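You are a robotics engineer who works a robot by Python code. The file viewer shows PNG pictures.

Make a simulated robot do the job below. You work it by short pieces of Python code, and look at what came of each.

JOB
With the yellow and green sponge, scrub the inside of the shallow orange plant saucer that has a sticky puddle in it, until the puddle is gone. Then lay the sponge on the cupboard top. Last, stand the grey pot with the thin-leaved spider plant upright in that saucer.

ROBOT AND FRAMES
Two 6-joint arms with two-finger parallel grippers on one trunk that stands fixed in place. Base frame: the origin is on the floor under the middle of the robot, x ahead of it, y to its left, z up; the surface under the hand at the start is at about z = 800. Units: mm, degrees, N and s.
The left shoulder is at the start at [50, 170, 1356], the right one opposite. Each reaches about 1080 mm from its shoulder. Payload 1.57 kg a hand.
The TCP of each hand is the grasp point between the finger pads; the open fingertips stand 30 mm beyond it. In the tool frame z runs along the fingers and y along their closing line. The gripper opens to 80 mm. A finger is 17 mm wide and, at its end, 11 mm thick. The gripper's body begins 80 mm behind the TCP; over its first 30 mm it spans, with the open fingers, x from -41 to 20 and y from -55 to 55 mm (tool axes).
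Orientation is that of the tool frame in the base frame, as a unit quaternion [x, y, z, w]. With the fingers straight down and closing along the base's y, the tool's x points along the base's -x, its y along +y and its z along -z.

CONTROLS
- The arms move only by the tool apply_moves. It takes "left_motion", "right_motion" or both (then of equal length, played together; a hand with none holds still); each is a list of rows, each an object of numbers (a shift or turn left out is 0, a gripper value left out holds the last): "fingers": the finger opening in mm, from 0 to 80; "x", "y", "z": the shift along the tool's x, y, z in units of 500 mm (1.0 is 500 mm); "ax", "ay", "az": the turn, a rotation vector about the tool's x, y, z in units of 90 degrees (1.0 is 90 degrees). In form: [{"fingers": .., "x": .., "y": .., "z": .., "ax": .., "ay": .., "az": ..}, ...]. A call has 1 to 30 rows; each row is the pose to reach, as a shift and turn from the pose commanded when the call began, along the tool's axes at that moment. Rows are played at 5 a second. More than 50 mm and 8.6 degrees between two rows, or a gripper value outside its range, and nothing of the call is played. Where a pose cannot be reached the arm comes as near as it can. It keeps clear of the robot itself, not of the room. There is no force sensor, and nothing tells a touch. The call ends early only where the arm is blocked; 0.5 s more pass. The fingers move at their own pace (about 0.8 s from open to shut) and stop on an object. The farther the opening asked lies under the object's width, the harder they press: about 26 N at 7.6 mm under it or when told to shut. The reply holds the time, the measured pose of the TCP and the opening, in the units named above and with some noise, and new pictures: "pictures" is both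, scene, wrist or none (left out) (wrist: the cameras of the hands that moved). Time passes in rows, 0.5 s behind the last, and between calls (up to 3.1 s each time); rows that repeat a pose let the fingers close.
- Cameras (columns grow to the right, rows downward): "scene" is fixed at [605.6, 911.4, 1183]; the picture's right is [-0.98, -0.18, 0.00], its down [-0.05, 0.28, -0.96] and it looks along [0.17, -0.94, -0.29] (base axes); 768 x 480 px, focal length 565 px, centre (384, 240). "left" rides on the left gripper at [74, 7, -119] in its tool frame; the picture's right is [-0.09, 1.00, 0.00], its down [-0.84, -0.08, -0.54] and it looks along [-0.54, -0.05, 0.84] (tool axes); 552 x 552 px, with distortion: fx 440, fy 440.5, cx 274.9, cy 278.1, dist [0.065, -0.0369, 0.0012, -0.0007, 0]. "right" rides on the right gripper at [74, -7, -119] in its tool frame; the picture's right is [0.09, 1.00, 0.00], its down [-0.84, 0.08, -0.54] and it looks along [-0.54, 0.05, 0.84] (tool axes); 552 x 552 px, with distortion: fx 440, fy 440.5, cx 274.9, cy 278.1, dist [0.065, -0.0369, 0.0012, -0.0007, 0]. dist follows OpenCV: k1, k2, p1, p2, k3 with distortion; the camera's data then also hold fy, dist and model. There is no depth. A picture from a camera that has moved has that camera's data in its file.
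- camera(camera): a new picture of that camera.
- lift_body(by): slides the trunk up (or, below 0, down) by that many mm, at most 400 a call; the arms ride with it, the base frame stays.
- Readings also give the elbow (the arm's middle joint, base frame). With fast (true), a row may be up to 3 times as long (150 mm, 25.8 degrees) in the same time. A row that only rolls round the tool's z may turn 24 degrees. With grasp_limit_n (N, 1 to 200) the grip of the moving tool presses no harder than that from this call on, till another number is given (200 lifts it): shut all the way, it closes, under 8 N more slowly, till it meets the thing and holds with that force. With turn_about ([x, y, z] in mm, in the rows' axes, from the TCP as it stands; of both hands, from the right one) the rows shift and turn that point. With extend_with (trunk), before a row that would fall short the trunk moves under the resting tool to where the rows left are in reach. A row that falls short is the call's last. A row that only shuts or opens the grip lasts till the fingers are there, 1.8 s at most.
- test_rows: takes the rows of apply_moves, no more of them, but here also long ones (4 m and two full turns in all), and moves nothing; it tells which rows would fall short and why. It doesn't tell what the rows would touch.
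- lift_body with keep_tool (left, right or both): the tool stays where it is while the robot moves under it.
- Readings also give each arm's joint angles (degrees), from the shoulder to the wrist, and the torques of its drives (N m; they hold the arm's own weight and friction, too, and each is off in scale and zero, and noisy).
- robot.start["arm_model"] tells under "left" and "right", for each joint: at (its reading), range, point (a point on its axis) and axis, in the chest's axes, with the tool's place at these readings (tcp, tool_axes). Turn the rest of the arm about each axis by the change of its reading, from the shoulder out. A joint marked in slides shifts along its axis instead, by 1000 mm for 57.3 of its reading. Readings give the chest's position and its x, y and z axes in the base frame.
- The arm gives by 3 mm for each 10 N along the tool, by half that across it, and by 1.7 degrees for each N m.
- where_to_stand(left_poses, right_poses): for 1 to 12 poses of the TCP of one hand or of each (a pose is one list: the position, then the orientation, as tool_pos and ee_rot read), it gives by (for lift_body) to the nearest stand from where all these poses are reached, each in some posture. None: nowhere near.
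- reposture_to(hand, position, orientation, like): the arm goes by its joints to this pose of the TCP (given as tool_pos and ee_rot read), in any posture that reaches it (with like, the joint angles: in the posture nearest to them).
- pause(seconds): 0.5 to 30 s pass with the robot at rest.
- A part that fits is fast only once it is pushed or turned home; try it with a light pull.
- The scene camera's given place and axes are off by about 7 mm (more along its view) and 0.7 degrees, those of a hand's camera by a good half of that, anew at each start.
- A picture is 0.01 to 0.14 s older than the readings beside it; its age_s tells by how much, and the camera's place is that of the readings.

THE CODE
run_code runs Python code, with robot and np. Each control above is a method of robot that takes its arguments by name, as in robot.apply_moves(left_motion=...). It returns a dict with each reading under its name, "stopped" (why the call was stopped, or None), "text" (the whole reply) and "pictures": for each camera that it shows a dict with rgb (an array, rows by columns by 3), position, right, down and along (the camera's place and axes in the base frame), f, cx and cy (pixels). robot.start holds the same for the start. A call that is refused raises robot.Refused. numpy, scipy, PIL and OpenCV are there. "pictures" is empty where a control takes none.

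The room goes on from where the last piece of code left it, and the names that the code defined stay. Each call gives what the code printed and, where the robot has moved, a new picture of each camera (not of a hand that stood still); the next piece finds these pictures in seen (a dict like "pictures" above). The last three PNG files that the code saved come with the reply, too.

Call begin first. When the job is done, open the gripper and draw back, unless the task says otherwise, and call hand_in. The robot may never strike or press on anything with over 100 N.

Request:
begin()

```text
The code runs in /workdir/runs/start0.
time: 0.0
left_tool_pos: [793.5, 170.8, 1134.0]
left_ee_rot: [0.0, 1.0, -0.001, -0.001]
left_grip_width: 79.9
left_joint angles: [0.0, 0.0, 8.6, 11.0, 0.0, -90.0, 0.0]
left_joint torques: [0.13, 0.01, 0.09, -0.32, -0.01, -0.02, 0.0]
left_elbow: [691.4, 173.3, 1356.8]
right_tool_pos: [800.7, -58.1, 1133.8]
right_ee_rot: [0.0, 1.0, 0.0, -0.001]
right_grip_width: 80.2
right_joint angles: [-8.5, 0.0, 8.7, 11.7, 0.0, -90.0, 8.5]
right_joint torques: [0.05, -0.01, 0.22, -0.23, 0.0, -0.03, 0.01]
right_elbow: [700.4, -73.0, 1354.5]
trunk travel left (down, up): [-861.0, 109.0]
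chest position: [2.9, -0.4, 1355.3]
chest axes: [[1.0, 0.0, -0.0018], [0.0, 1.0, -0.0002], [0.0018, 0.0002, 1.0]]
at 0 s; pictures: scene, right, left
```

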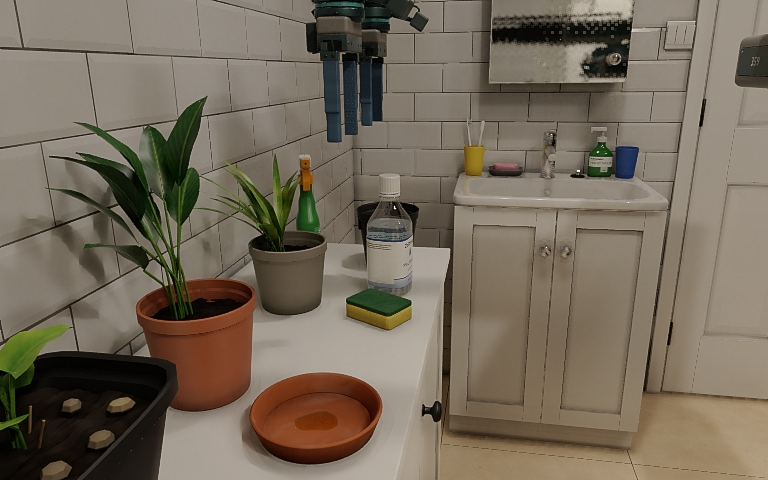

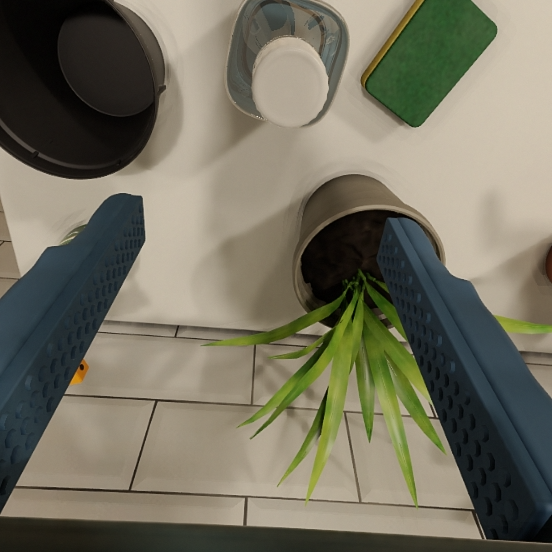

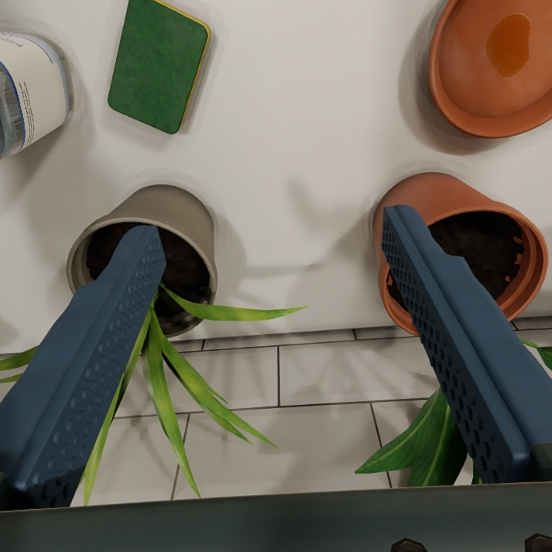

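```python
import numpy as np, cv2, json
from PIL import Image
from scipy.spatial.transform import Rotation as Rot
np.set_printoptions(precision=2, suppress=True)
S=robot.start
print(S.keys())
for k,v in S['pictures'].items():
    print(k,{a:b for a,b in v.items() if a!='rgb'})
print(json.dumps(S['arm_model'],default=lambda o:np.array(o).tolist()))
print(S['text'])
def save(p,name,crop=None,scale=2):
    im=Image.fromarray(np.asarray(p['rgb']).astype(np.uint8))
    if crop: im=im.crop(crop)
    im=im.resize((int(im.width*scale),int(im.height*scale)),Image.LANCZOS)
    im.save(name)
save(S['pictures']['scene'],'a.png',(130,130,470,480),3)
```

```text
dict_keys(['stopped', 'text', 'time', 'left_tool_pos', 'left_ee_rot', 'left_grip_width', 'left_joint angles', 'left_joint torques', 'left_elbow', 'right_tool_pos', 'right_ee_rot', 'right_grip_width', 'right_joint angles', 'right_joint torques', 'right_elbow', 'trunk travel left (down, up)', 'chest position', 'chest axes', 'pictures', 'arm_model'])
scene {'position': array([ 605.6,  911.4, 1183. ]), 'right': array([-0.98, -0.18,  0.  ]), 'down': array([-0.05,  0.28, -0.96]), 'along': array([ 0.17, -0.94, -0.29]), 'f': 564.7, 'cx': 384.0, 'cy': 240.0, 'age_s': 0.107}
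right {'position': array([ 726.5,  -63.7, 1254.1]), 'right': array([-0.09,  1.  ,  0.  ]), 'down': array([0.84, 0.08, 0.54]), 'along': array([ 0.54,  0.05, -0.84]), 'f': 440.0, 'cx': 274.9, 'cy': 278.1, 'fy': 440.5, 'dist': array([ 0.07, -0.04,  0.  , -0.  ,  0.  ]), 'model': 'radial', 'age_s': 0.05}
left {'position': array([ 721.8,  177.4, 1252.8]), 'right': array([0.09, 1.  , 0.  ]), 'down': array([ 0.84, -0.08,  0.54]), 'along': array([ 0.54, -0.05, -0.84]), 'f': 440.0, 'cx': 274.9, 'cy': 278.1, 'fy': 440.5, 'dist': array([ 0.07, -0.04,  0.  , -0.  ,  0.  ]), 'model': 'radial', 'age_s': 0.049}
{"left": {"at": [0.0, 0.0, 8.59, 10.97, 0.0, -89.96, 0.0], "range": [[-107.0, 107.0], [0.0, 0.0], [0.0, 14.0], [0.0, 14.0], [-164.0, 164.0], [-115.0, 115.0], [-172.0, 172.0]], "point": [[47.8, 169.8, -109.2], [47.6, 169.8, 0.8], [477.6, 169.8, 1.6], [689.1, 169.8, 2.0], [689.1, 169.8, 2.0], [789.1, 169.8, 2.2], [789.2, 169.8, -62.8]], "axis": [[-0.0018, -0.0002, 1.0], [0.0, 0.0, 0.0], [1.0, 0.0, 0.0018], [1.0, 0.0, 0.0018], [-1.0, 0.0, -0.0018], [0.0, -1.0, -0.0002], [-0.0026, -0.0002, 1.0]], "slides": [false, false, true, true, false, false, false], "tcp": [789.6, 169.8, -217.8], "tool_axes": [[-1.0, 0.0, -0.0026], [0.0, 1.0, 0.0002], [0.0026, 0.0002, -1.0]]}, "right": {"at": [-8.5, 0.01, 8.72, 11.7, -0.01, -89.96, 8.49], "range": [[-107.0, 107.0], [0.0, 0.0], [0.0, 14.0], [0.0, 14.0], [-164.0, 164.0], [-115.0, 115.0], [-172.0, 172.0]], "point": [[47.8, -170.2, -109.2], [47.6, -170.2, 0.8], [475.1, -106.4, 1.5], [696.8, -73.2, 1.9], [696.8, -73.2, 1.9], [795.7, -58.5, 2.1], [795.9, -58.5, -62.9]], "axis": [[0.0018, 0.0002, -1.0], [0.0, 0.0, 0.0], [0.989, 0.1477, 0.0018], [0.989, 0.1477, 0.0018], [0.989, 0.1477, 0.0018], [0.1477, -0.989, 0.0002], [0.0025, 0.0001, -1.0]], "slides":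 [false, false, true, true, false, false, false], "tcp": [796.2, -58.4, -217.9], "tool_axes": [[-1.0, -0.0001, -0.0025], [-0.0001, 1.0, 0.0001], [0.0025, 0.0001, -1.0]]}}
time: 0.0
left_tool_pos: [793.5, 170.8, 1134.0]
left_ee_rot: [0.0, 1.0, -0.001, -0.001]
left_grip_width: 79.9
left_joint angles: [0.0, 0.0, 8.6, 11.0, 0.0, -90.0, 0.0]
left_joint torques: [0.13, 0.01, 0.09, -0.32, -0.01, -0.02, 0.0]
left_elbow: [691.4, 173.3, 1356.8]
right_tool_pos: [800.7, -58.1, 1133.8]
right_ee_rot: [0.0, 1.0, 0.0, -0.001]
right_grip_width: 80.2
right_joint angles: [-8.5, 0.0, 8.7, 11.7, 0.0, -90.0, 8.5]
right_joint torques: [0.05, -0.01, 0.22, -0.23, 0.0, -0.03, 0.01]
right_elbow: [700.4, -73.0, 1354.5]
trunk travel left (down, up): [-861.0, 109.0]
chest position: [2.9, -0.4, 1355.3]
chest axes: [[1.0, 0.0, -0.0018], [0.0, 1.0, -0.0002], [0.0018, 0.0002, 1.0]]
at 0 s; pictures: a.png
```

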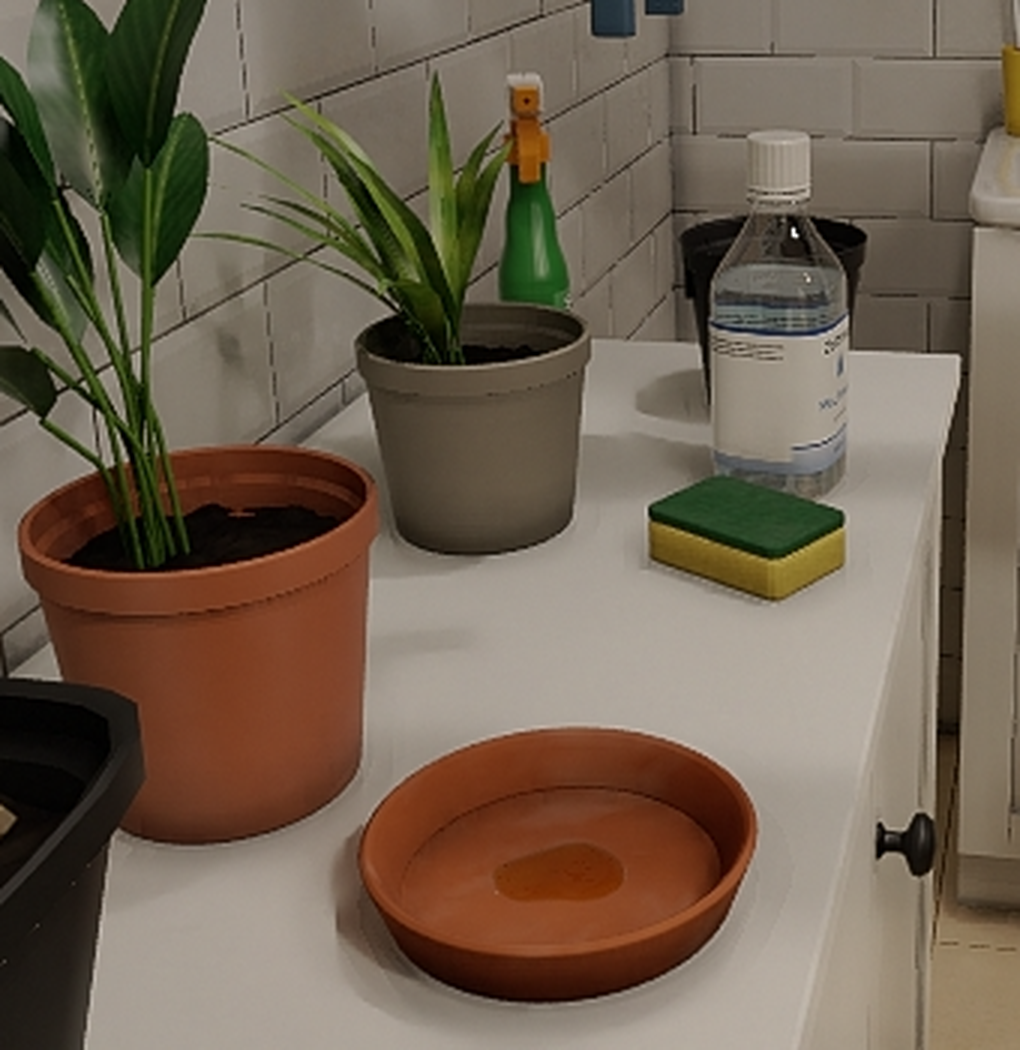

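```python
np.set_printoptions(precision=3, suppress=True)
def ray(p,u,v):
    f=p['f']; fy=p.get('fy',f)
    if 'dist' in p:
        K=np.array([[f,0,p['cx']],[0,fy,p['cy']],[0,0,1]])
        x,y=cv2.undistortPoints(np.array([[[u,v]]],float),K,np.array(p['dist'],float))[0,0]
    else:
        x,y=(u-p['cx'])/f,(v-p['cy'])/fy
    d=x*np.array(p['right'])+y*np.array(p['down'])+np.array(p['along'])
    return np.array(p['position'],float),d/np.linalg.norm(d)
def onz(p,u,v,z):
    o,d=ray(p,u,v); return o+d*(z-o[2])/d[2]
def proj(p,P):
    P=np.atleast_2d(np.array(P,float))-p['position']
    c=np.stack([P@p['right'],P@p['down'],P@p['along']],1)
    f=p['f']; fy=p.get('fy',f)
    K=np.array([[f,0,p['cx']],[0,fy,p['cy']],[0,0,1]])
    uv,_=cv2.projectPoints(c,np.zeros(3),np.zeros(3),K,np.array(p.get('dist',np.zeros(5)),float))
    return uv[:,0]
def tri(*obs):
    A=np.zeros((3,3));b=np.zeros(3);rs=[]
    for p,u,v in obs:
        o,d=ray(p,u,v);M=np.eye(3)-np.outer(d,d);A+=M;b+=M@o;rs.append((o,M))
    X=np.linalg.solve(A,b)
    return X,[round(float(np.linalg.norm(M@(X-o))),1) for o,M in rs]
P0=S['pictures'];sc,L,R=P0['scene'],P0['left'],P0['right']
print(sc['right'],sc['down'],sc['along'],L['dist'])
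print('puddle',tri((sc,316,421),(L,508,45)))
print('sponge corner',tri((L,175,133),(R,416,126),(sc,347,299)))
print('sponge corner',tri((L,109,102),(R,363,85),(sc,369,289)))
print('sponge corner',tri((L,208,29),(R,497,30),(sc,388,314)))
print('bottle cap',tri((R,290,82),(sc,389,176)))
print('plant base',tri((R,357,283),(sc,278,250)))
for uv in [(450,249),(398,478),(328,243),(135,352)]: print(uv,onz(sc,*uv,800))
for rows in ([{'z':0.1}],[{'z':0.4}],[{'x':0.4}],[{'ay':0.3}]):
    print(robot.test_rows(left_motion=rows)['text'])
```

```text
[-0.984 -0.179  0.   ] [-0.051  0.283 -0.958] [ 0.171 -0.942 -0.287] [ 0.065 -0.037  0.001 -0.001  0.   ]
puddle (array([781.873, 380.312, 803.024]), [1.4, 1.4])
sponge corner (array([821.062,  76.073, 826.01 ]), [4.3, 2.6, 2.7])
sponge corner (array([792.16 ,  21.138, 823.   ]), [2.4, 2.8, 1.8])
sponge corner (array([741.736, 122.248, 825.475]), [3.8, 4.0, 1.8])
bottle cap (array([ 768.238,  -51.476, 1006.306]), [3.5, 3.5])
plant base (array([952.436,  38.01 , 891.265]), [4.3, 4.3])
(450, 249) [ 675.86  -302.692  800.   ]
(398, 478) [675.027 452.561 800.   ]
(328, 243) [ 957.557 -298.257  800.   ]
(135, 352) [1083.119  263.309  800.   ]
left hand would fall short: row 1 (row 1: the arm can't take that pose from this posture; short by 49.0 mm and 0.0 degrees; the last pose is in reach with the trunk moved by -50.0 mm; with extend_with the robot looks for a place from which the rows are in reach)
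left hand would fall short: row 1 (row 1: the arm can't take that pose from this posture; short by 199.0 mm and 0.0 degrees; the last pose is in reach with the trunk moved by -200.0 mm; with extend_with the robot looks for a place from which the rows are in reach)
every row is in reach
left hand would fall short: row 1 (row 1: the arm can't take that pose from this posture; short by 1.0 mm and 21.0 degrees; no clear posture reaches the last pose from here; it does with the tool turned by [0.0, -30.0, 0.0] degrees about the base axes; with extend_with the robot looks for a place from which the rows are in reach)
at 0 s; pictures: scene
```

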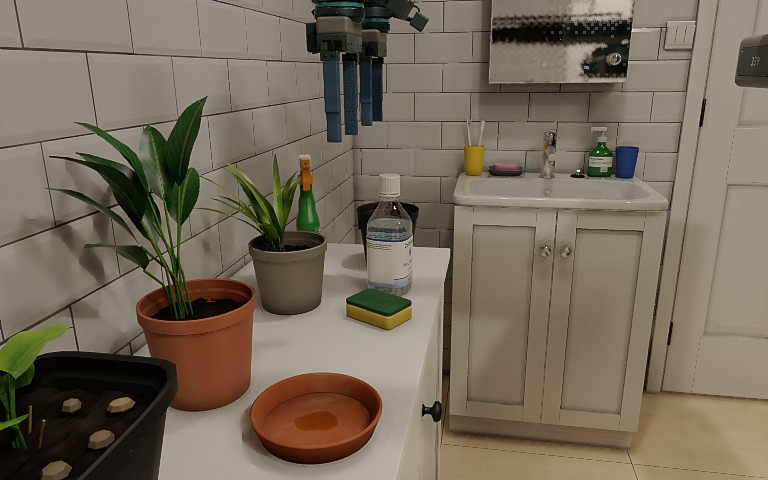

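```python
for z in (0.004,0.01,0.02,0.04,0.06):
    print(z,robot.test_rows(left_motion=[{'z':z}])['text'][:200])
ST=dict(S)
def upd(r):
    global ST
    for k,v in r.items():
        if k not in('pictures',): ST[k]=v
    return r
def pose(h): return np.array(ST[h+'_tool_pos'],float),Rot.from_quat(ST[h+'_ee_rot'])
RD=Rot.from_quat([0,1,0,0])
def down(yaw=0): return Rot.from_euler('z',yaw,degrees=True)*RD
def mkrow(R0,dp,R1=None,f=None):
    t=R0.inv().apply(dp)/500
    row={'x':float(t[0]),'y':float(t[1]),'z':float(t[2])}
    if R1 is not None:
        a=np.degrees((R0.inv()*R1).as_rotvec())/90
        row.update(ax=float(a[0]),ay=float(a[1]),az=float(a[2]))
    if f is not None: row['fingers']=float(f)
    return row
def line(h,p=None,R1=None,f=None,step=30,astep=6,dp=None):
    p0,R0=pose(h)
    if dp is None:
        p=np.array([p0[i] if (p is None or i>=len(p)) else p[i] for i in range(3)],float); dp=p-p0
    dp=np.array(dp,float)
    rv=(R0.inv()*R1).as_rotvec() if R1 is not None else np.zeros(3)
    n=int(max(1,np.ceil(np.linalg.norm(dp)/step),np.ceil(np.degrees(np.linalg.norm(rv))/astep)))
    return [mkrow(R0,dp*(i/n),R0*Rot.from_rotvec(rv*i/n),f) for i in range(1,n+1)]
def show(r):
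    print('t',r['time'],'stopped',r['stopped'])
    for h in('left','right'):
        print(' ',h,np.array(r[h+'_tool_pos']),np.array(r[h+'_ee_rot']),'w',r[h+'_grip_width'],'q',np.array(r[h+'_joint angles']),'tq',np.array(r[h+'_joint torques']))
    print('  chest',np.array(r['chest position']))
def go(h,p=None,R1=None,f=None,step=30,astep=6,dp=None,pictures='both',**kw):
    rows=line(h,p,R1,f,step,astep,dp)
    r=upd(robot.apply_moves(**{h+'_motion':rows},pictures=pictures,**kw)); show(r); return r
def lift(by,**kw):
    r=upd(robot.lift_body(by=by,**kw)); show(r); return r
r=go('right',[520,-230])
r=go('left',[680,340])
P1=r['pictures']
```

```text
0.004 every row is in reach
0.01 left hand would fall short: row 1 (row 1: the arm can't take that pose from this posture; short by 5.0 mm and 0.0 degrees; no clear posture reaches the last pose from here; with extend_with the robot 
0.02 left hand would fall short: row 1 (row 1: the arm can't take that pose from this posture; short by 10.0 mm and 0.0 degrees; no clear posture reaches the last pose from here; with extend_with the robot
0.04 left hand would fall short: row 1 (row 1: the arm can't take that pose from this posture; short by 20.0 mm and 0.0 degrees; no clear posture reaches the last pose from here; with extend_with the robot
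0.06 left hand would fall short: row 1 (row 1: the arm can't take that pose from this posture; short by 30.0 mm and 0.0 degrees; no clear posture reaches the last pose from here; with extend_with the robot
t 2.7 stopped None
  left [ 793.5  170.6 1134.4] [ 0.     1.    -0.001 -0.001] w 79.9 q [  0.    0.    8.6  11.    0.  -90.    0. ] tq [-0.11 -0.01  0.04  0.18 -0.05 -0.02  0.02]
  right [ 519.2 -231.  1135.2] [0.    1.    0.001 0.   ] w 80.2 q [  7.5   0.    0.7   3.4   0.1 -90.   -7.5] tq [-0.39 -0.02  0.12  0.15 -0.09 -0.1   0.04]
  chest [   0.3   -1.4 1356.4]
t 4.2 stopped None
  left [ 702.6  308.2 1134.7] [ 0.     1.    -0.002  0.   ] w 79.9 q [ 12.    0.    6.5   8.8   0.2 -90.  -12. ] tq [-0.31  0.    0.53  0.63 -0.1  -0.12 -0.03]
  right [ 518.4 -230.7 1135.6] [ 0.     1.     0.    -0.001] w 80.2 q [  7.4   0.    0.7   3.4   0.  -90.1  -7.4] tq [-0.2  -0.02  0.76  0.69 -0.05 -0.06  0.04]
  chest [   1.9   -0.1 1355.5]
at 4 s; pictures: scene, right, left
```

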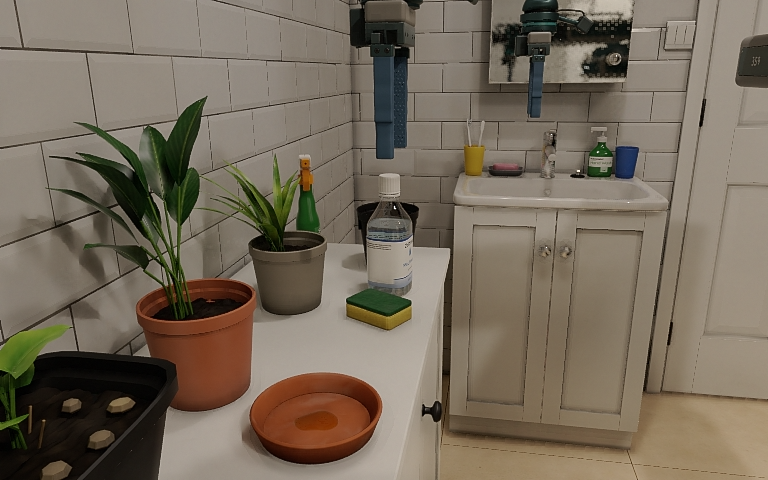

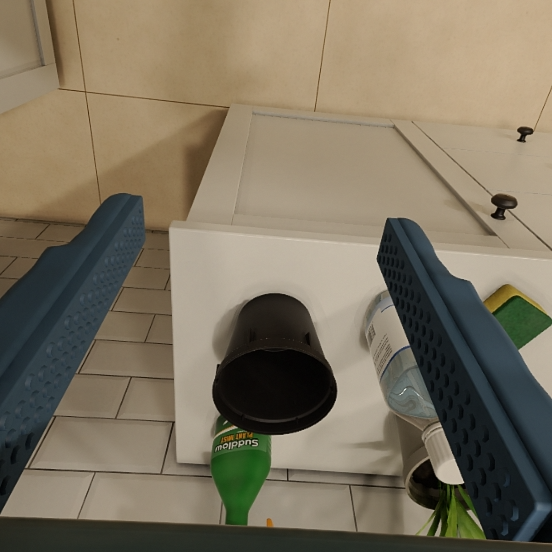

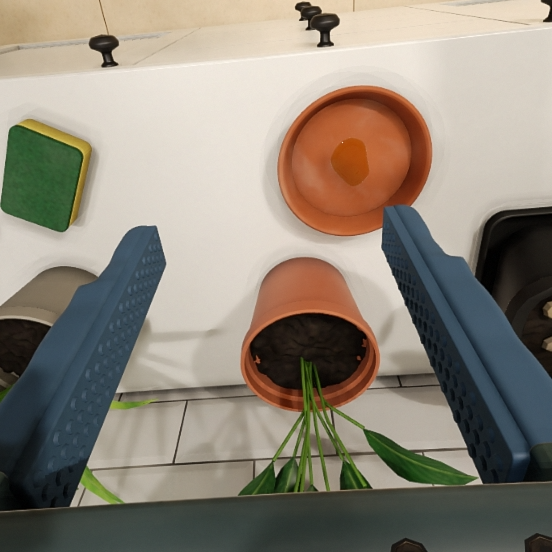

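```python
print(r['text'])
print(P1['left']['position'],P1['left']['age_s'], seen['left']['position'])
save(seen['left'],'a.png',(250,60,460,270),4)
save(seen['left'],'b.png',(0,90,150,260),5)
```

```text
time: 4.2
left_tool_pos: [702.6, 308.2, 1134.7]
left_ee_rot: [0.0, 1.0, -0.002, 0.0]
left_grip_width: 79.9
left_joint angles: [12.0, 0.0, 6.5, 8.8, 0.2, -90.0, -12.0]
left_joint torques: [-0.31, 0.0, 0.53, 0.63, -0.1, -0.12, -0.03]
left_elbow: [603.3, 286.7, 1356.0]
left hand out of reach, approached as far as the arm can: row 6 (row 6: the arm can't take that pose from this posture; short by 9.0 mm and 0.0 degrees)
right_tool_pos: [518.4, -230.7, 1135.6]
right_ee_rot: [0.0, 1.0, 0.0, -0.001]
right_grip_width: 80.2
right_joint angles: [7.4, 0.0, 0.7, 3.4, 0.0, -90.1, -7.4]
right_joint torques: [-0.2, -0.02, 0.76, 0.69, -0.05, -0.06, 0.04]
right_elbow: [420.1, -217.3, 1354.0]
left joints allow a turn about the tool's z of: [160.0, -180.0]
trunk travel left (down, up): [-861.0, 109.0]
chest position: [1.9, -0.1, 1355.5]
chest axes: [[1.0, -0.0001, -0.0011], [0.0001, 1.0, -0.0004], [0.0011, 0.0004, 1.0]]
[ 629.2  315.7 1254.7] 0.041 [ 629.2  315.7 1254.7]
at 4 s; pictures: a.png, b.png
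```

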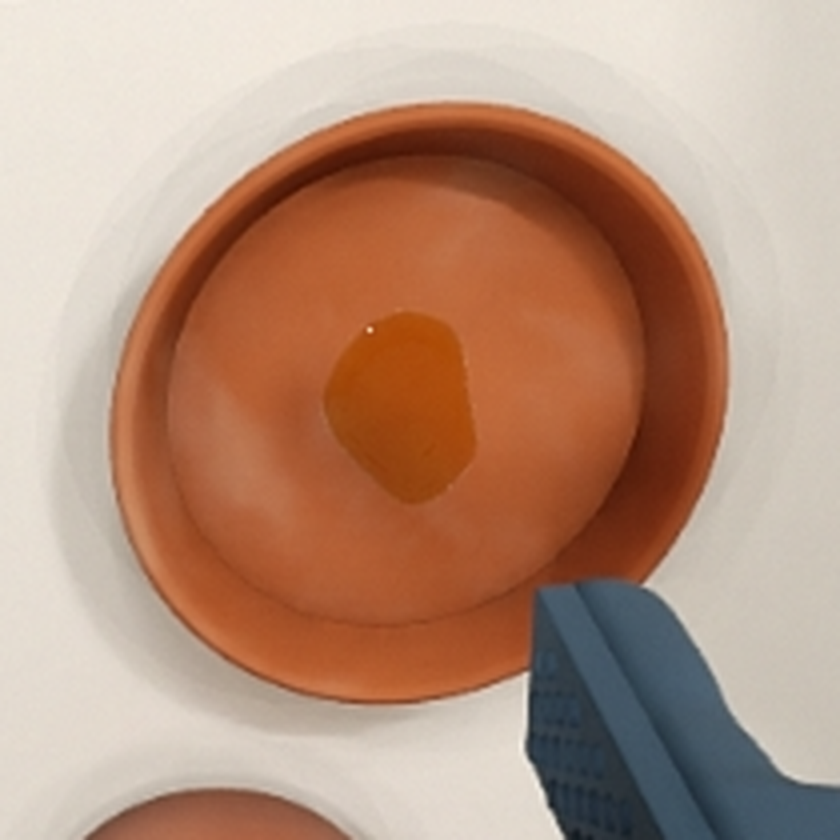

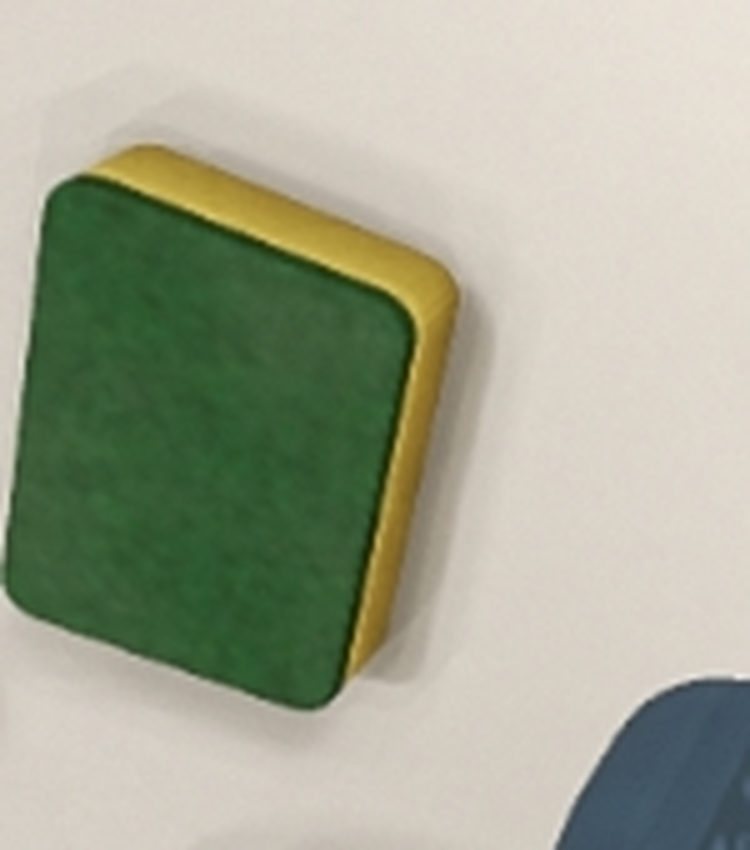

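```python
for p in ([680,340],[702,380],[785,380],[785,420],[600,400],[770,70],[870,30]):
    print(p,robot.test_rows(left_motion=line('left',p))['text'][:400])
print(robot.where_to_stand(left_poses=[[785,380,830,0,1,0,0]]))
```

```text
[680, 340] every row is in reach
[702, 380] every row is in reach
[785, 380] every row is in reach
[785, 420] every row is in reach
[600, 400] every row is in reach
[770, 70] left hand would fall short: row 5, 6, 7, 8, 9 (row 5: the arm can't take that pose from this posture; short by 27.0 mm and 0.0 degrees; no clear posture reaches the last pose from here; with extend_with the robot looks for a place from which the rows are in reach)
[870, 30] left hand would fall short: row 5, 6, 7, 8, 9, 10, 11 (row 5: the arm can't take that pose from this posture; short by 29.0 mm and 0.0 degrees; no clear posture reaches the last pose from here; with extend_with the robot looks for a place from which the rows are in reach)
{'stopped': None, 'text': 'by: None', 'by': None, 'pictures': {}}
at 4 s; pictures: scene
```

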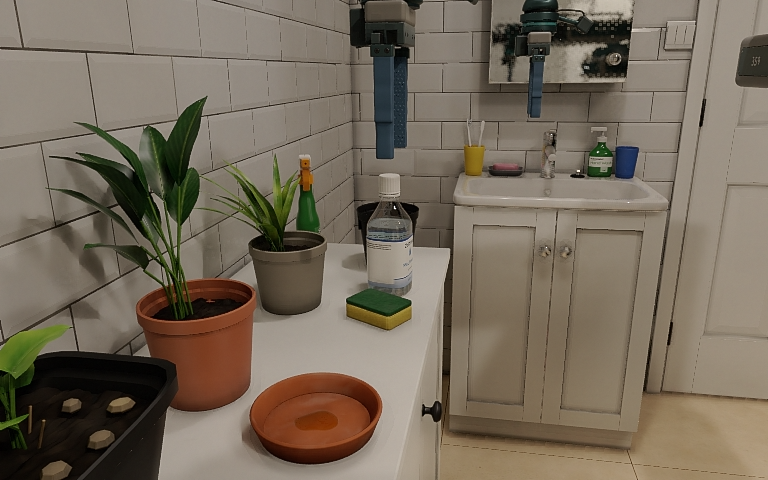

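```python
def trows(h,rows): return robot.test_rows(**{h+'_motion':rows})['text'][:170]
rows=line('left',[770,70]); print(rows[-1])
for dz in (-3,-2,-1,-0.5,0,0.5,1,2,3):
    rr=[dict(r,z=dz/500*(i+1)/len(rows)) for i,r in enumerate(rows)]
    print(dz,trows('left',rr))
for dz in (-4,-3,-2,-1,-0.5,0,0.5,1,2,3,4):
    print(dz,trows('left',[{'z':dz/500}]))
```

```text
{'x': -0.1348, 'y': -0.4763961888152449, 'z': 0.0019055923776304903, 'ax': 0.0, 'ay': 0.0, 'az': 0.0}
-3 every row is in reach
-2 every row is in reach
-1 every row is in reach
-0.5 left hand would fall short: row 6 (row 6: the arm can't take that pose from this posture; short by 28.0 mm and 0.0 degrees; no clear posture reaches the last pose from he
0 left hand would fall short: row 5, 6, 7, 9 (row 5: the arm can't take that pose from this posture; short by 9.0 mm and 0.0 degrees; no clear posture reaches the last pose
0.5 left hand would fall short: row 5, 6, 7, 8, 9 (row 5: the arm can't take that pose from this posture; short by 18.0 mm and 0.0 degrees; no clear posture reaches the last 
1 left hand would fall short: row 5, 6, 7, 8, 9 (row 5: the arm can't take that pose from this posture; short by 27.0 mm and 0.0 degrees; no clear posture reaches the last 
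2 left hand would fall short: row 4, 5, 6, 7, 8, 9 (row 4: the arm can't take that pose from this posture; short by 19.0 mm and 0.0 degrees; no clear posture reaches the la
3 left hand would fall short: row 3, 4, 5, 6, 7, 8, 9 (row 3: the arm can't take that pose from this posture; short by 9.0 mm and 0.0 degrees; no clear posture reaches the 
-4 left hand would fall short: row 1 (row 1: the arm can't take that pose from this posture; short by 3.0 mm and 0.0 degrees; no clear posture reaches the last pose from her
-3 every row is in reach
-2 every row is in reach
-1 every row is in reach
-0.5 every row is in reach
0 every row is in reach
0.5 every row is in reach
1 every row is in reach
2 every row is in reach
3 left hand would fall short: row 1 (row 1: the arm can't take that pose from this posture; short by 4.0 mm and 0.0 degrees; no clear posture reaches the last pose from her
4 left hand would fall short: row 1 (row 1: the arm can't take that pose from this posture; short by 5.0 mm and 0.0 degrees; no clear posture reaches the last pose from her
at 4 s; pictures: scene
```

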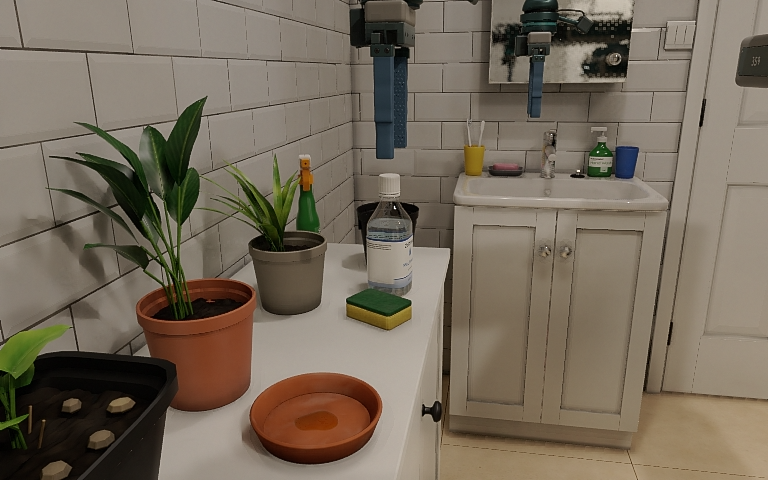

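```python
import time
def ok(h,rows): return robot.test_rows(**{h+'_motion':rows})['text'].startswith('every')
t0=time.time()
for d in ([0,0],[100,0],[-100,0],[0,100],[0,-100],[0,-200],[-100,-200]):
    good=[dz for dz in np.arange(-8,6.1,1) if ok('left',[{'x':d[0]/500,'y':d[1]/500,'z':dz/500}])]
    print(d,good[0] if good else None,good[-1] if good else None,len(good))
print(time.time()-t0)
print(robot.test_rows(left_motion=[{'z':0}]))
```

```text
[0, 0] -3.0 2.0 6
[100, 0] -4.0 0.0 5
[-100, 0] -4.0 0.0 5
[0, 100] -4.0 0.0 5
[0, -100] -4.0 0.0 5
[0, -200] -5.0 0.0 6
[-100, -200] -5.0 -1.0 5
31.037076950073242
{'stopped': None, 'text': 'every row is in reach', 'every row is in reach': '', 'pictures': {}}
at 4 s; pictures: scene
```

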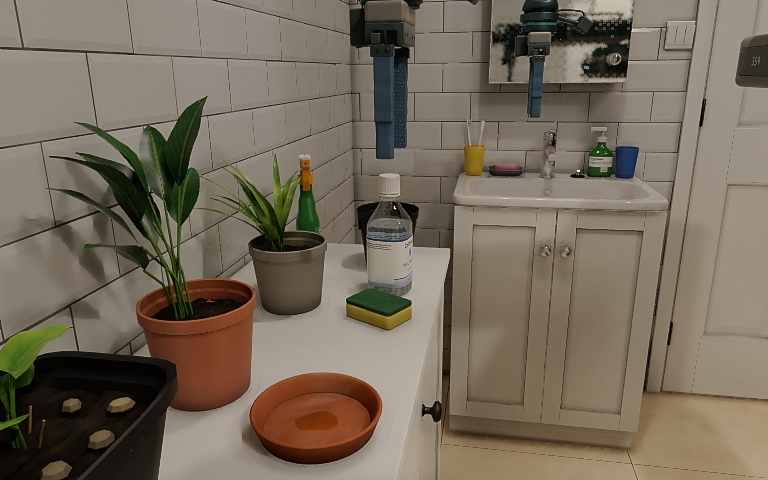

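```python
def addz(rows,dz,ramp=False):
    n=len(rows)
    return [dict(r,z=r.get('z',0)+dz/500*((i+1)/n if ramp else 1)) for i,r in enumerate(rows)]
def zcentre(h,rows):
    g=[dz for dz in (-4,-3,-2,-1,0,1,2,3,4) if ok(h,addz(rows,dz))]
    if not g: raise RuntimeError('no z: '+trows(h,rows))
    c=(g[0]+g[-1])/2
    print('  zband',g)
    return addz(rows,c)
def go(h,p=None,R1=None,f=None,step=30,astep=6,dp=None,pictures='both',centre=True,**kw):
    rows=line(h,p,R1,f,step,astep,dp)
    if centre: rows=zcentre(h,rows)
    r=upd(robot.apply_moves(**{h+'_motion':rows},pictures=pictures,**kw)); show(r); chk(r); return r
def chk(r):
    for l in r['text'].split('\n'):
        if any(w in l for w in('reach','short','block','stop','back')): print('  !!',l)
V=[P0['left'],P1['left']]
r=go('left',[680,390]); V.append(r['pictures']['left'])
r=go('left',[760,390]); V.append(r['pictures']['left'])
save(V[2],'v2.png',scale=1.5)
```

```text
  zband [-2, -1, 0, 1]
t 5.3 stopped None
  left [ 680.4  389.5 1134.2] [ 0.     1.    -0.001 -0.001] w 79.9 q [ 19.3   0.    6.5   8.7   0.1 -90.1 -19.3] tq [-0.3  -0.02 -0.48 -0.37 -0.11 -0.05  0.04]
  right [ 518.7 -230.8 1135.5] [ 0.     1.     0.    -0.001] w 80.2 q [  7.4   0.    0.7   3.4   0.  -90.1  -7.4] tq [-0.47 -0.01  0.2   0.17 -0.06 -0.06  0.04]
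  chest [   2.    -0.2 1355.5]
  zband [-3, -2, -1, 0, 1]
t 6.9 stopped None
  left [ 757.2  389.  1134.2] [0.    1.    0.001 0.   ] w 79.9 q [ 17.3   0.    8.6  10.8   0.  -90.  -17.3] tq [ 0.32 -0.01 -0.34 -0.25 -0.02  0.    0.  ]
  right [ 518.5 -230.9 1135.4] [ 0.     1.     0.    -0.001] w 80.2 q [  7.4   0.    0.7   3.4   0.  -90.   -7.4] tq [-0.08  0.    0.07  0.01 -0.01 -0.02  0.  ]
  chest [   2.2   -0.3 1355.5]
at 7 s; pictures: scene, left, v2.png
```

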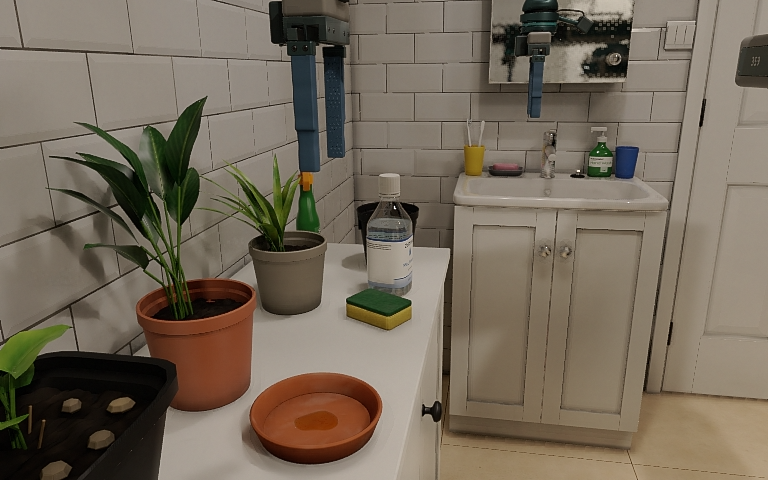

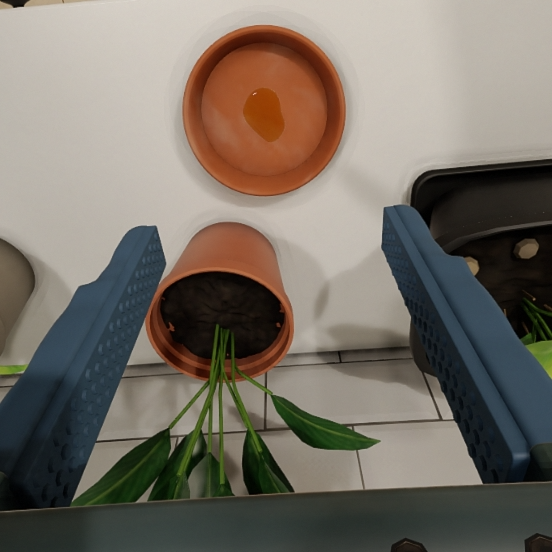

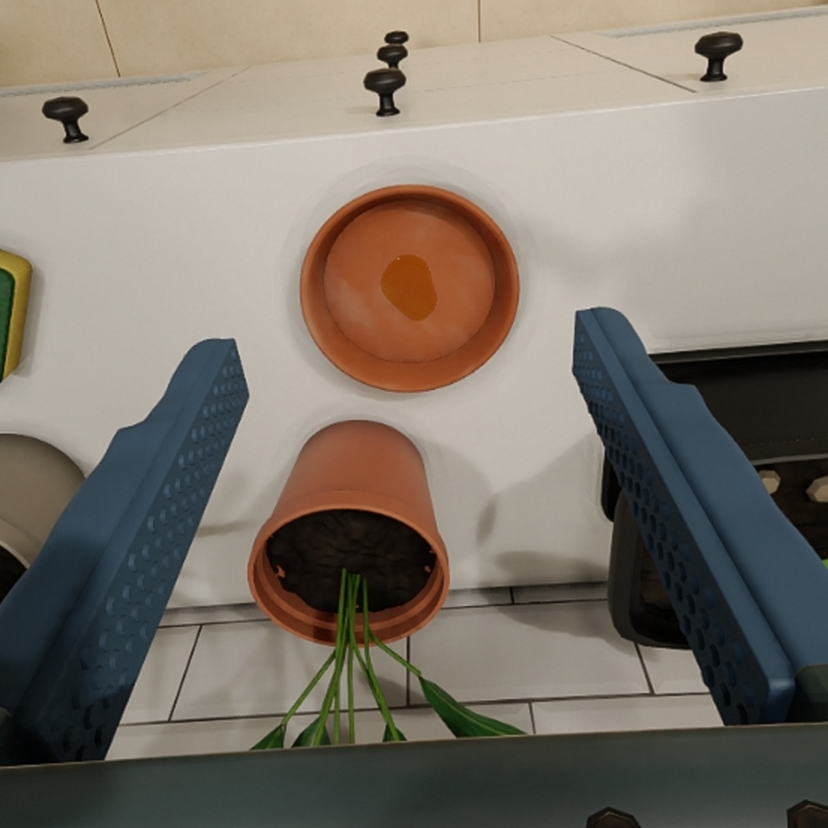

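```python
from scipy.optimize import least_squares
from scipy import ndimage as ndi
def rays(p,uv):
    f=p['f']; fy=p.get('fy',f)
    K=np.array([[f,0,p['cx']],[0,fy,p['cy']],[0,0,1]])
    xy=cv2.undistortPoints(np.array(uv,float).reshape(-1,1,2),K,np.array(p.get('dist',np.zeros(5)),float))[:,0]
    return xy[:,:1]*p['right']+xy[:,1:]*p['down']+p['along']
def onzs(p,uv,z):
    d=rays(p,uv);o=np.array(p['position']);return o+d*((z-o[2])/d[:,2:])
def orange(p):
    a=p['rgb'].astype(float); return (a[...,0]-a[...,2])/(a.sum(2)+1)>0.16
def contour(mask,seed,up=1):
    lab,n=ndi.label(ndi.binary_fill_holes(mask)); m=lab==lab[int(seed[1]),int(seed[0])]
    from scipy.ndimage import gaussian_filter
    big=cv2.resize(gaussian_filter(m.astype(np.float32),0.7),None,fx=4,fy=4,interpolation=cv2.INTER_LINEAR)>0.5
    c,_=cv2.findContours(big.astype(np.uint8),cv2.RETR_EXTERNAL,cv2.CHAIN_APPROX_NONE)
    c=max(c,key=len)[:,0].astype(float)
    return ((c+0.5)/4-0.5)[::6]
def fitc(views,x0,zfix=None):
    def res(x):
        z=zfix if zfix else x[3]
        return np.concatenate([np.linalg.norm(onzs(p,c,z)[:,:2]-x[:2],axis=1)-x[2] for p,c in views])
    s=least_squares(res,x0,loss='cauchy',f_scale=0.7); return s.x,np.median(abs(s.fun))
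vs=[]
for p in V:
    s=proj(p,[783,380,803])[0]
    vs.append((p,contour(orange(p),s)))
print(fitc(vs,[783,380,78,828]))
for v in vs: print(fitc([v],[783,380,78,828],zfix=828))
cs=contour(orange(sc),(316,410)); top=cs[cs[:,1]<405]
print(fitc([(sc,top)],[783,380,78,828],zfix=828))
# puddle highlight
save(V[3],'a.png',(170,10,360,210),4)
save(V[2],'b.png',(180,100,370,300),4)
```

```text
(array([779.479, 376.989,  74.11 , 832.713]), np.float64(0.7176578411559831))
(array([804.214, 360.347,  58.269, 828.   ]), np.float64(4.597057807933588))
(array([780.933, 378.76 ,  75.027, 828.   ]), np.float64(0.38639667823870383))
(array([780.952, 376.669,  74.893, 828.   ]), np.float64(0.38939389409112124))
(array([780.919, 376.284,  75.08 , 828.   ]), np.float64(0.32248732420210047))
(array([776.974, 387.624,  72.073, 828.   ]), np.float64(0.3131938111463626))
at 7 s; pictures: a.png, b.png
```

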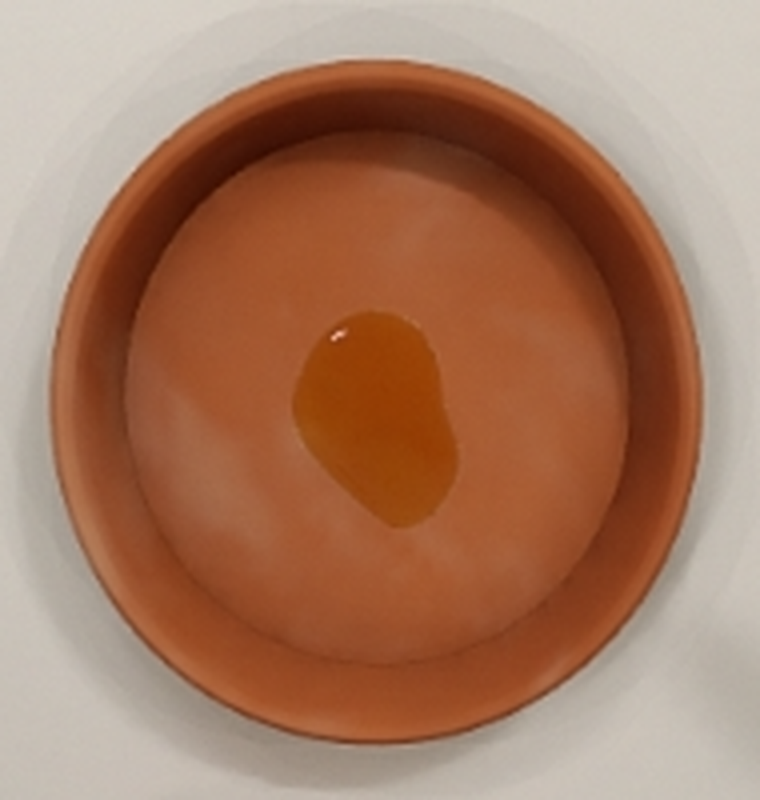

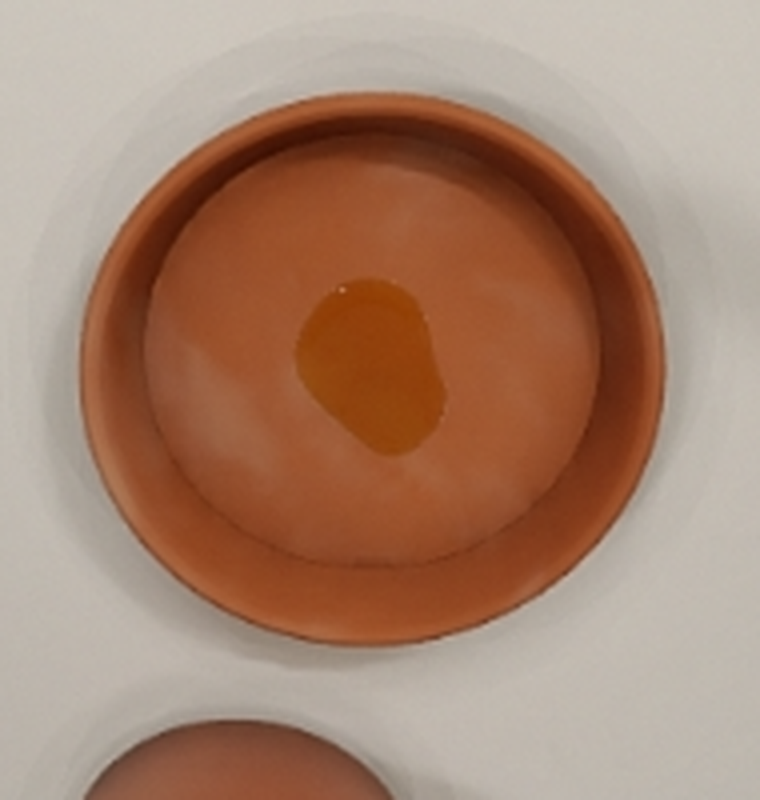

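```python
def cp(pts,x0,y0,s): return np.array(pts,float)/s+[x0,y0]-0.5
f3=cp([(375,130),(125,400),(628,405),(380,664),(200,590),(560,585),(195,210),(560,212)],170,10,4)
f2=cp([(375,132),(145,345),(600,345),(370,568),(200,490),(540,500),(210,195),(540,200)],180,100,4)
f1=cp([(430,156),(168,410),(645,370),(385,626),(230,555),(590,545),(240,220),(590,220)],250,60,4)
print('floor',fitc([(V[3],f3),(V[2],f2),(V[1],f1)],[781,377,60,804]))
for z in (800,805): print(z,fitc([(V[3],f3)],[781,377,60,804],zfix=z))
print(onzs(V[3],cp([(375,310),(293,405),(458,460),(400,528)],170,10,4),804))
r=go('left',[720,200]); V.append(r['pictures']['left'])
r=go('left',[690,75]); V.append(r['pictures']['left'])
save(V[4],'a.png',scale=1.5)
```

```text
floor (array([779.966, 376.75 ,  60.391, 810.515]), np.float64(0.43681523476897155))
800 (array([782.666, 375.536,  61.889, 804.   ]), np.float64(0.18767860446969564))
805 (array([781.582, 375.755,  61.21 , 804.   ]), np.float64(0.18748436816953173))
[[757.382 377.751 804.   ]
 [776.601 355.643 804.   ]
 [793.001 394.523 804.   ]
 [808.089 378.611 804.   ]]
  zband [-1, 0, 1, 2]
t 8.8 stopped None
  left [ 720.8  199.3 1134.7] [0.    1.    0.002 0.   ] w 79.9 q [  2.5   0.    6.7   8.8  -0.1 -90.   -2.5] tq [-0.11 -0.03 -0.26  0.24  0.06 -0.11  0.02]
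  right [ 518.6 -231.1 1135.4] [ 0.     1.     0.    -0.001] w 80.2 q [  7.4   0.    0.7   3.4   0.  -90.   -7.4] tq [ 0.17  0.    0.03  0.01  0.04 -0.02  0.  ]
  chest [   1.9   -0.2 1354.9]
  zband [0, 1, 2, 3]
t 10.2 stopped None
  left [ 689.    75.2 1135.7] [0.    1.    0.002 0.   ] w 79.9 q [ -8.4   0.    6.    8.   -0.1 -90.    8.5] tq [ 0.44 -0.01  0.05  0.27  0.08 -0.11 -0.04]
  right [ 519.  -230.7 1134.2] [ 0.     1.     0.    -0.001] w 80.2 q [  7.4   0.    0.7   3.4   0.  -90.1  -7.4] tq [ 0.26 -0.01  0.19  0.13  0.03 -0.06 -0.01]
  chest [   1.8   -0.5 1354.9]
at 10 s; pictures: scene, left, a.png
```

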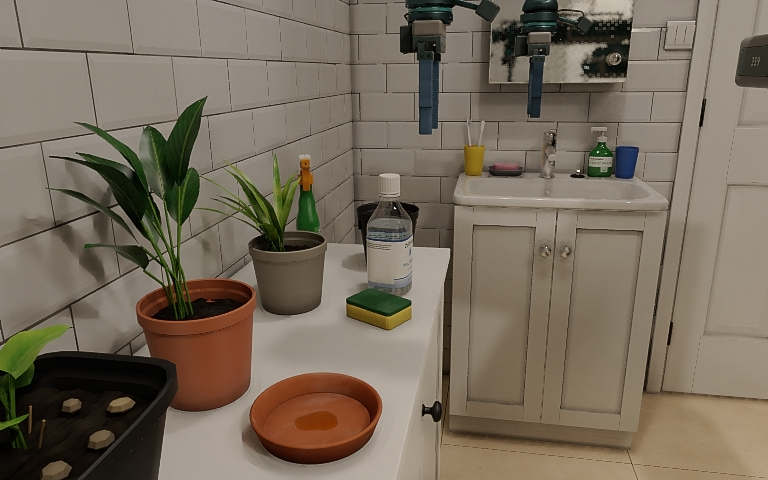

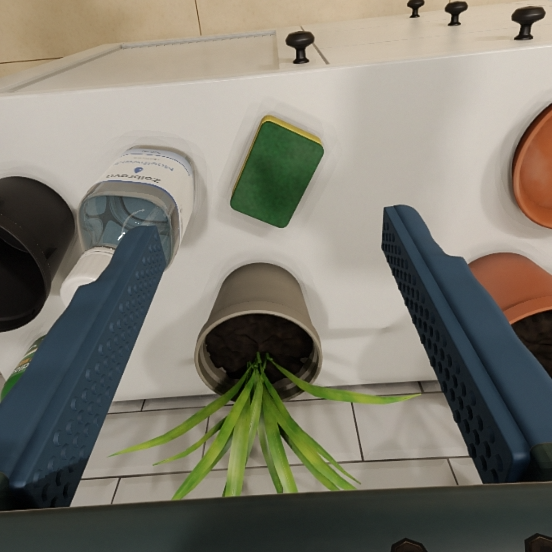

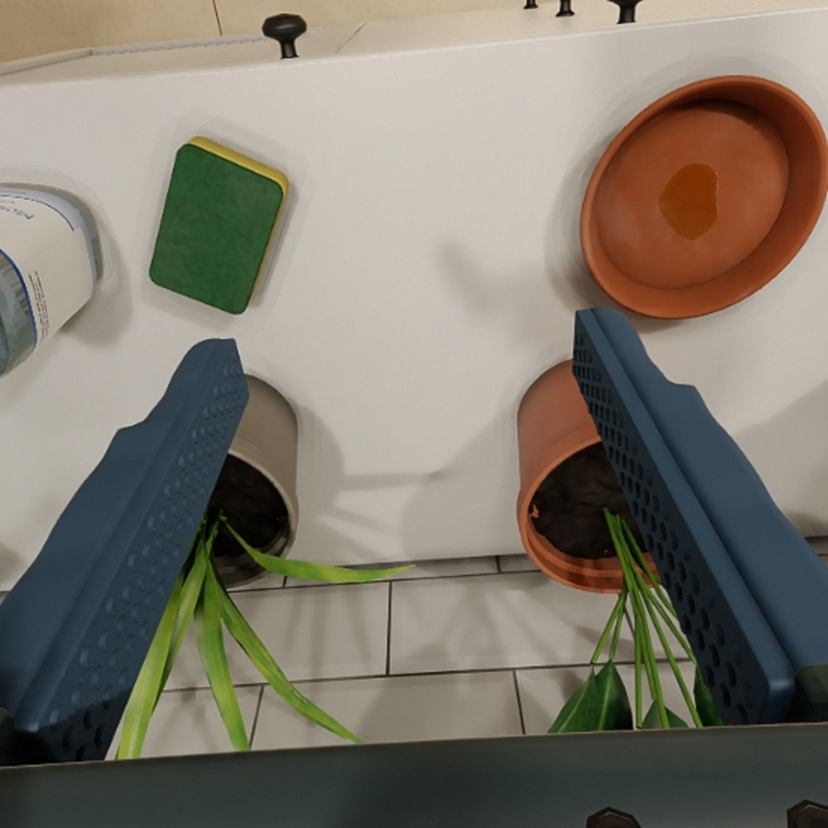

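```python
def green(p):
    a=p['rgb'].astype(float); return (a[...,1]>a[...,0]*1.18)&(a[...,1]>a[...,2]*1.1)
def sdrect(P,x,rr):
    c,s=np.cos(np.radians(x[2])),np.sin(np.radians(x[2]))
    q=(P[:,:2]-x[:2])@np.array([[c,-s],[s,c]])
    d=abs(q)-[x[3]/2-rr,x[4]/2-rr]
    return np.linalg.norm(np.maximum(d,0),axis=1)+np.minimum(d.max(1),0)-rr
def fitr(views,x0,zfix=None):
    def res(x):
        return np.concatenate([sdrect(onzs(p,c,zfix or x[5]),x,8) for p,c in views])
    s=least_squares(res,x0,loss='cauchy',f_scale=0.7); return s.x,np.median(abs(s.fun))
sv=[]
for p in (V[1],V[4],V[5],V[0],R):
    sv.append((p,contour(green(p),proj(p,[770,72,826])[0])))
x0=[768,72,-28,90,60,826]
print(fitr(sv[:4],x0))
for v in sv: print(fitr([v],x0,828))
save(V[5],'a.png',(170,240,350,420),5)
save(R,'b.png',(270,160,460,350),5)
save(sc,'c.png',(235,205,345,325),8)
```

```text
(array([769.084,  69.482, -29.387,  95.308,  64.648, 830.652]), np.float64(0.33703732045540313))
(array([767.704,  67.151, -29.387,  97.06 ,  65.93 , 826.   ]), np.float64(0.15770496187114702))
(array([770.553,  68.534, -29.179,  96.536,  65.004, 826.   ]), np.float64(0.10846684578863375))
(array([769.654,  69.624, -29.467,  96.108,  65.032, 826.   ]), np.float64(0.11545139937577886))
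(array([769.701,  68.654, -29.392,  95.61 ,  65.091, 826.   ]), np.float64(0.11486582892566588))
(array([764.18 ,  73.284, -29.233,  97.635,  67.033, 826.   ]), np.float64(0.13639413682927426))
at 10 s; pictures: a.png, b.png, c.png
```

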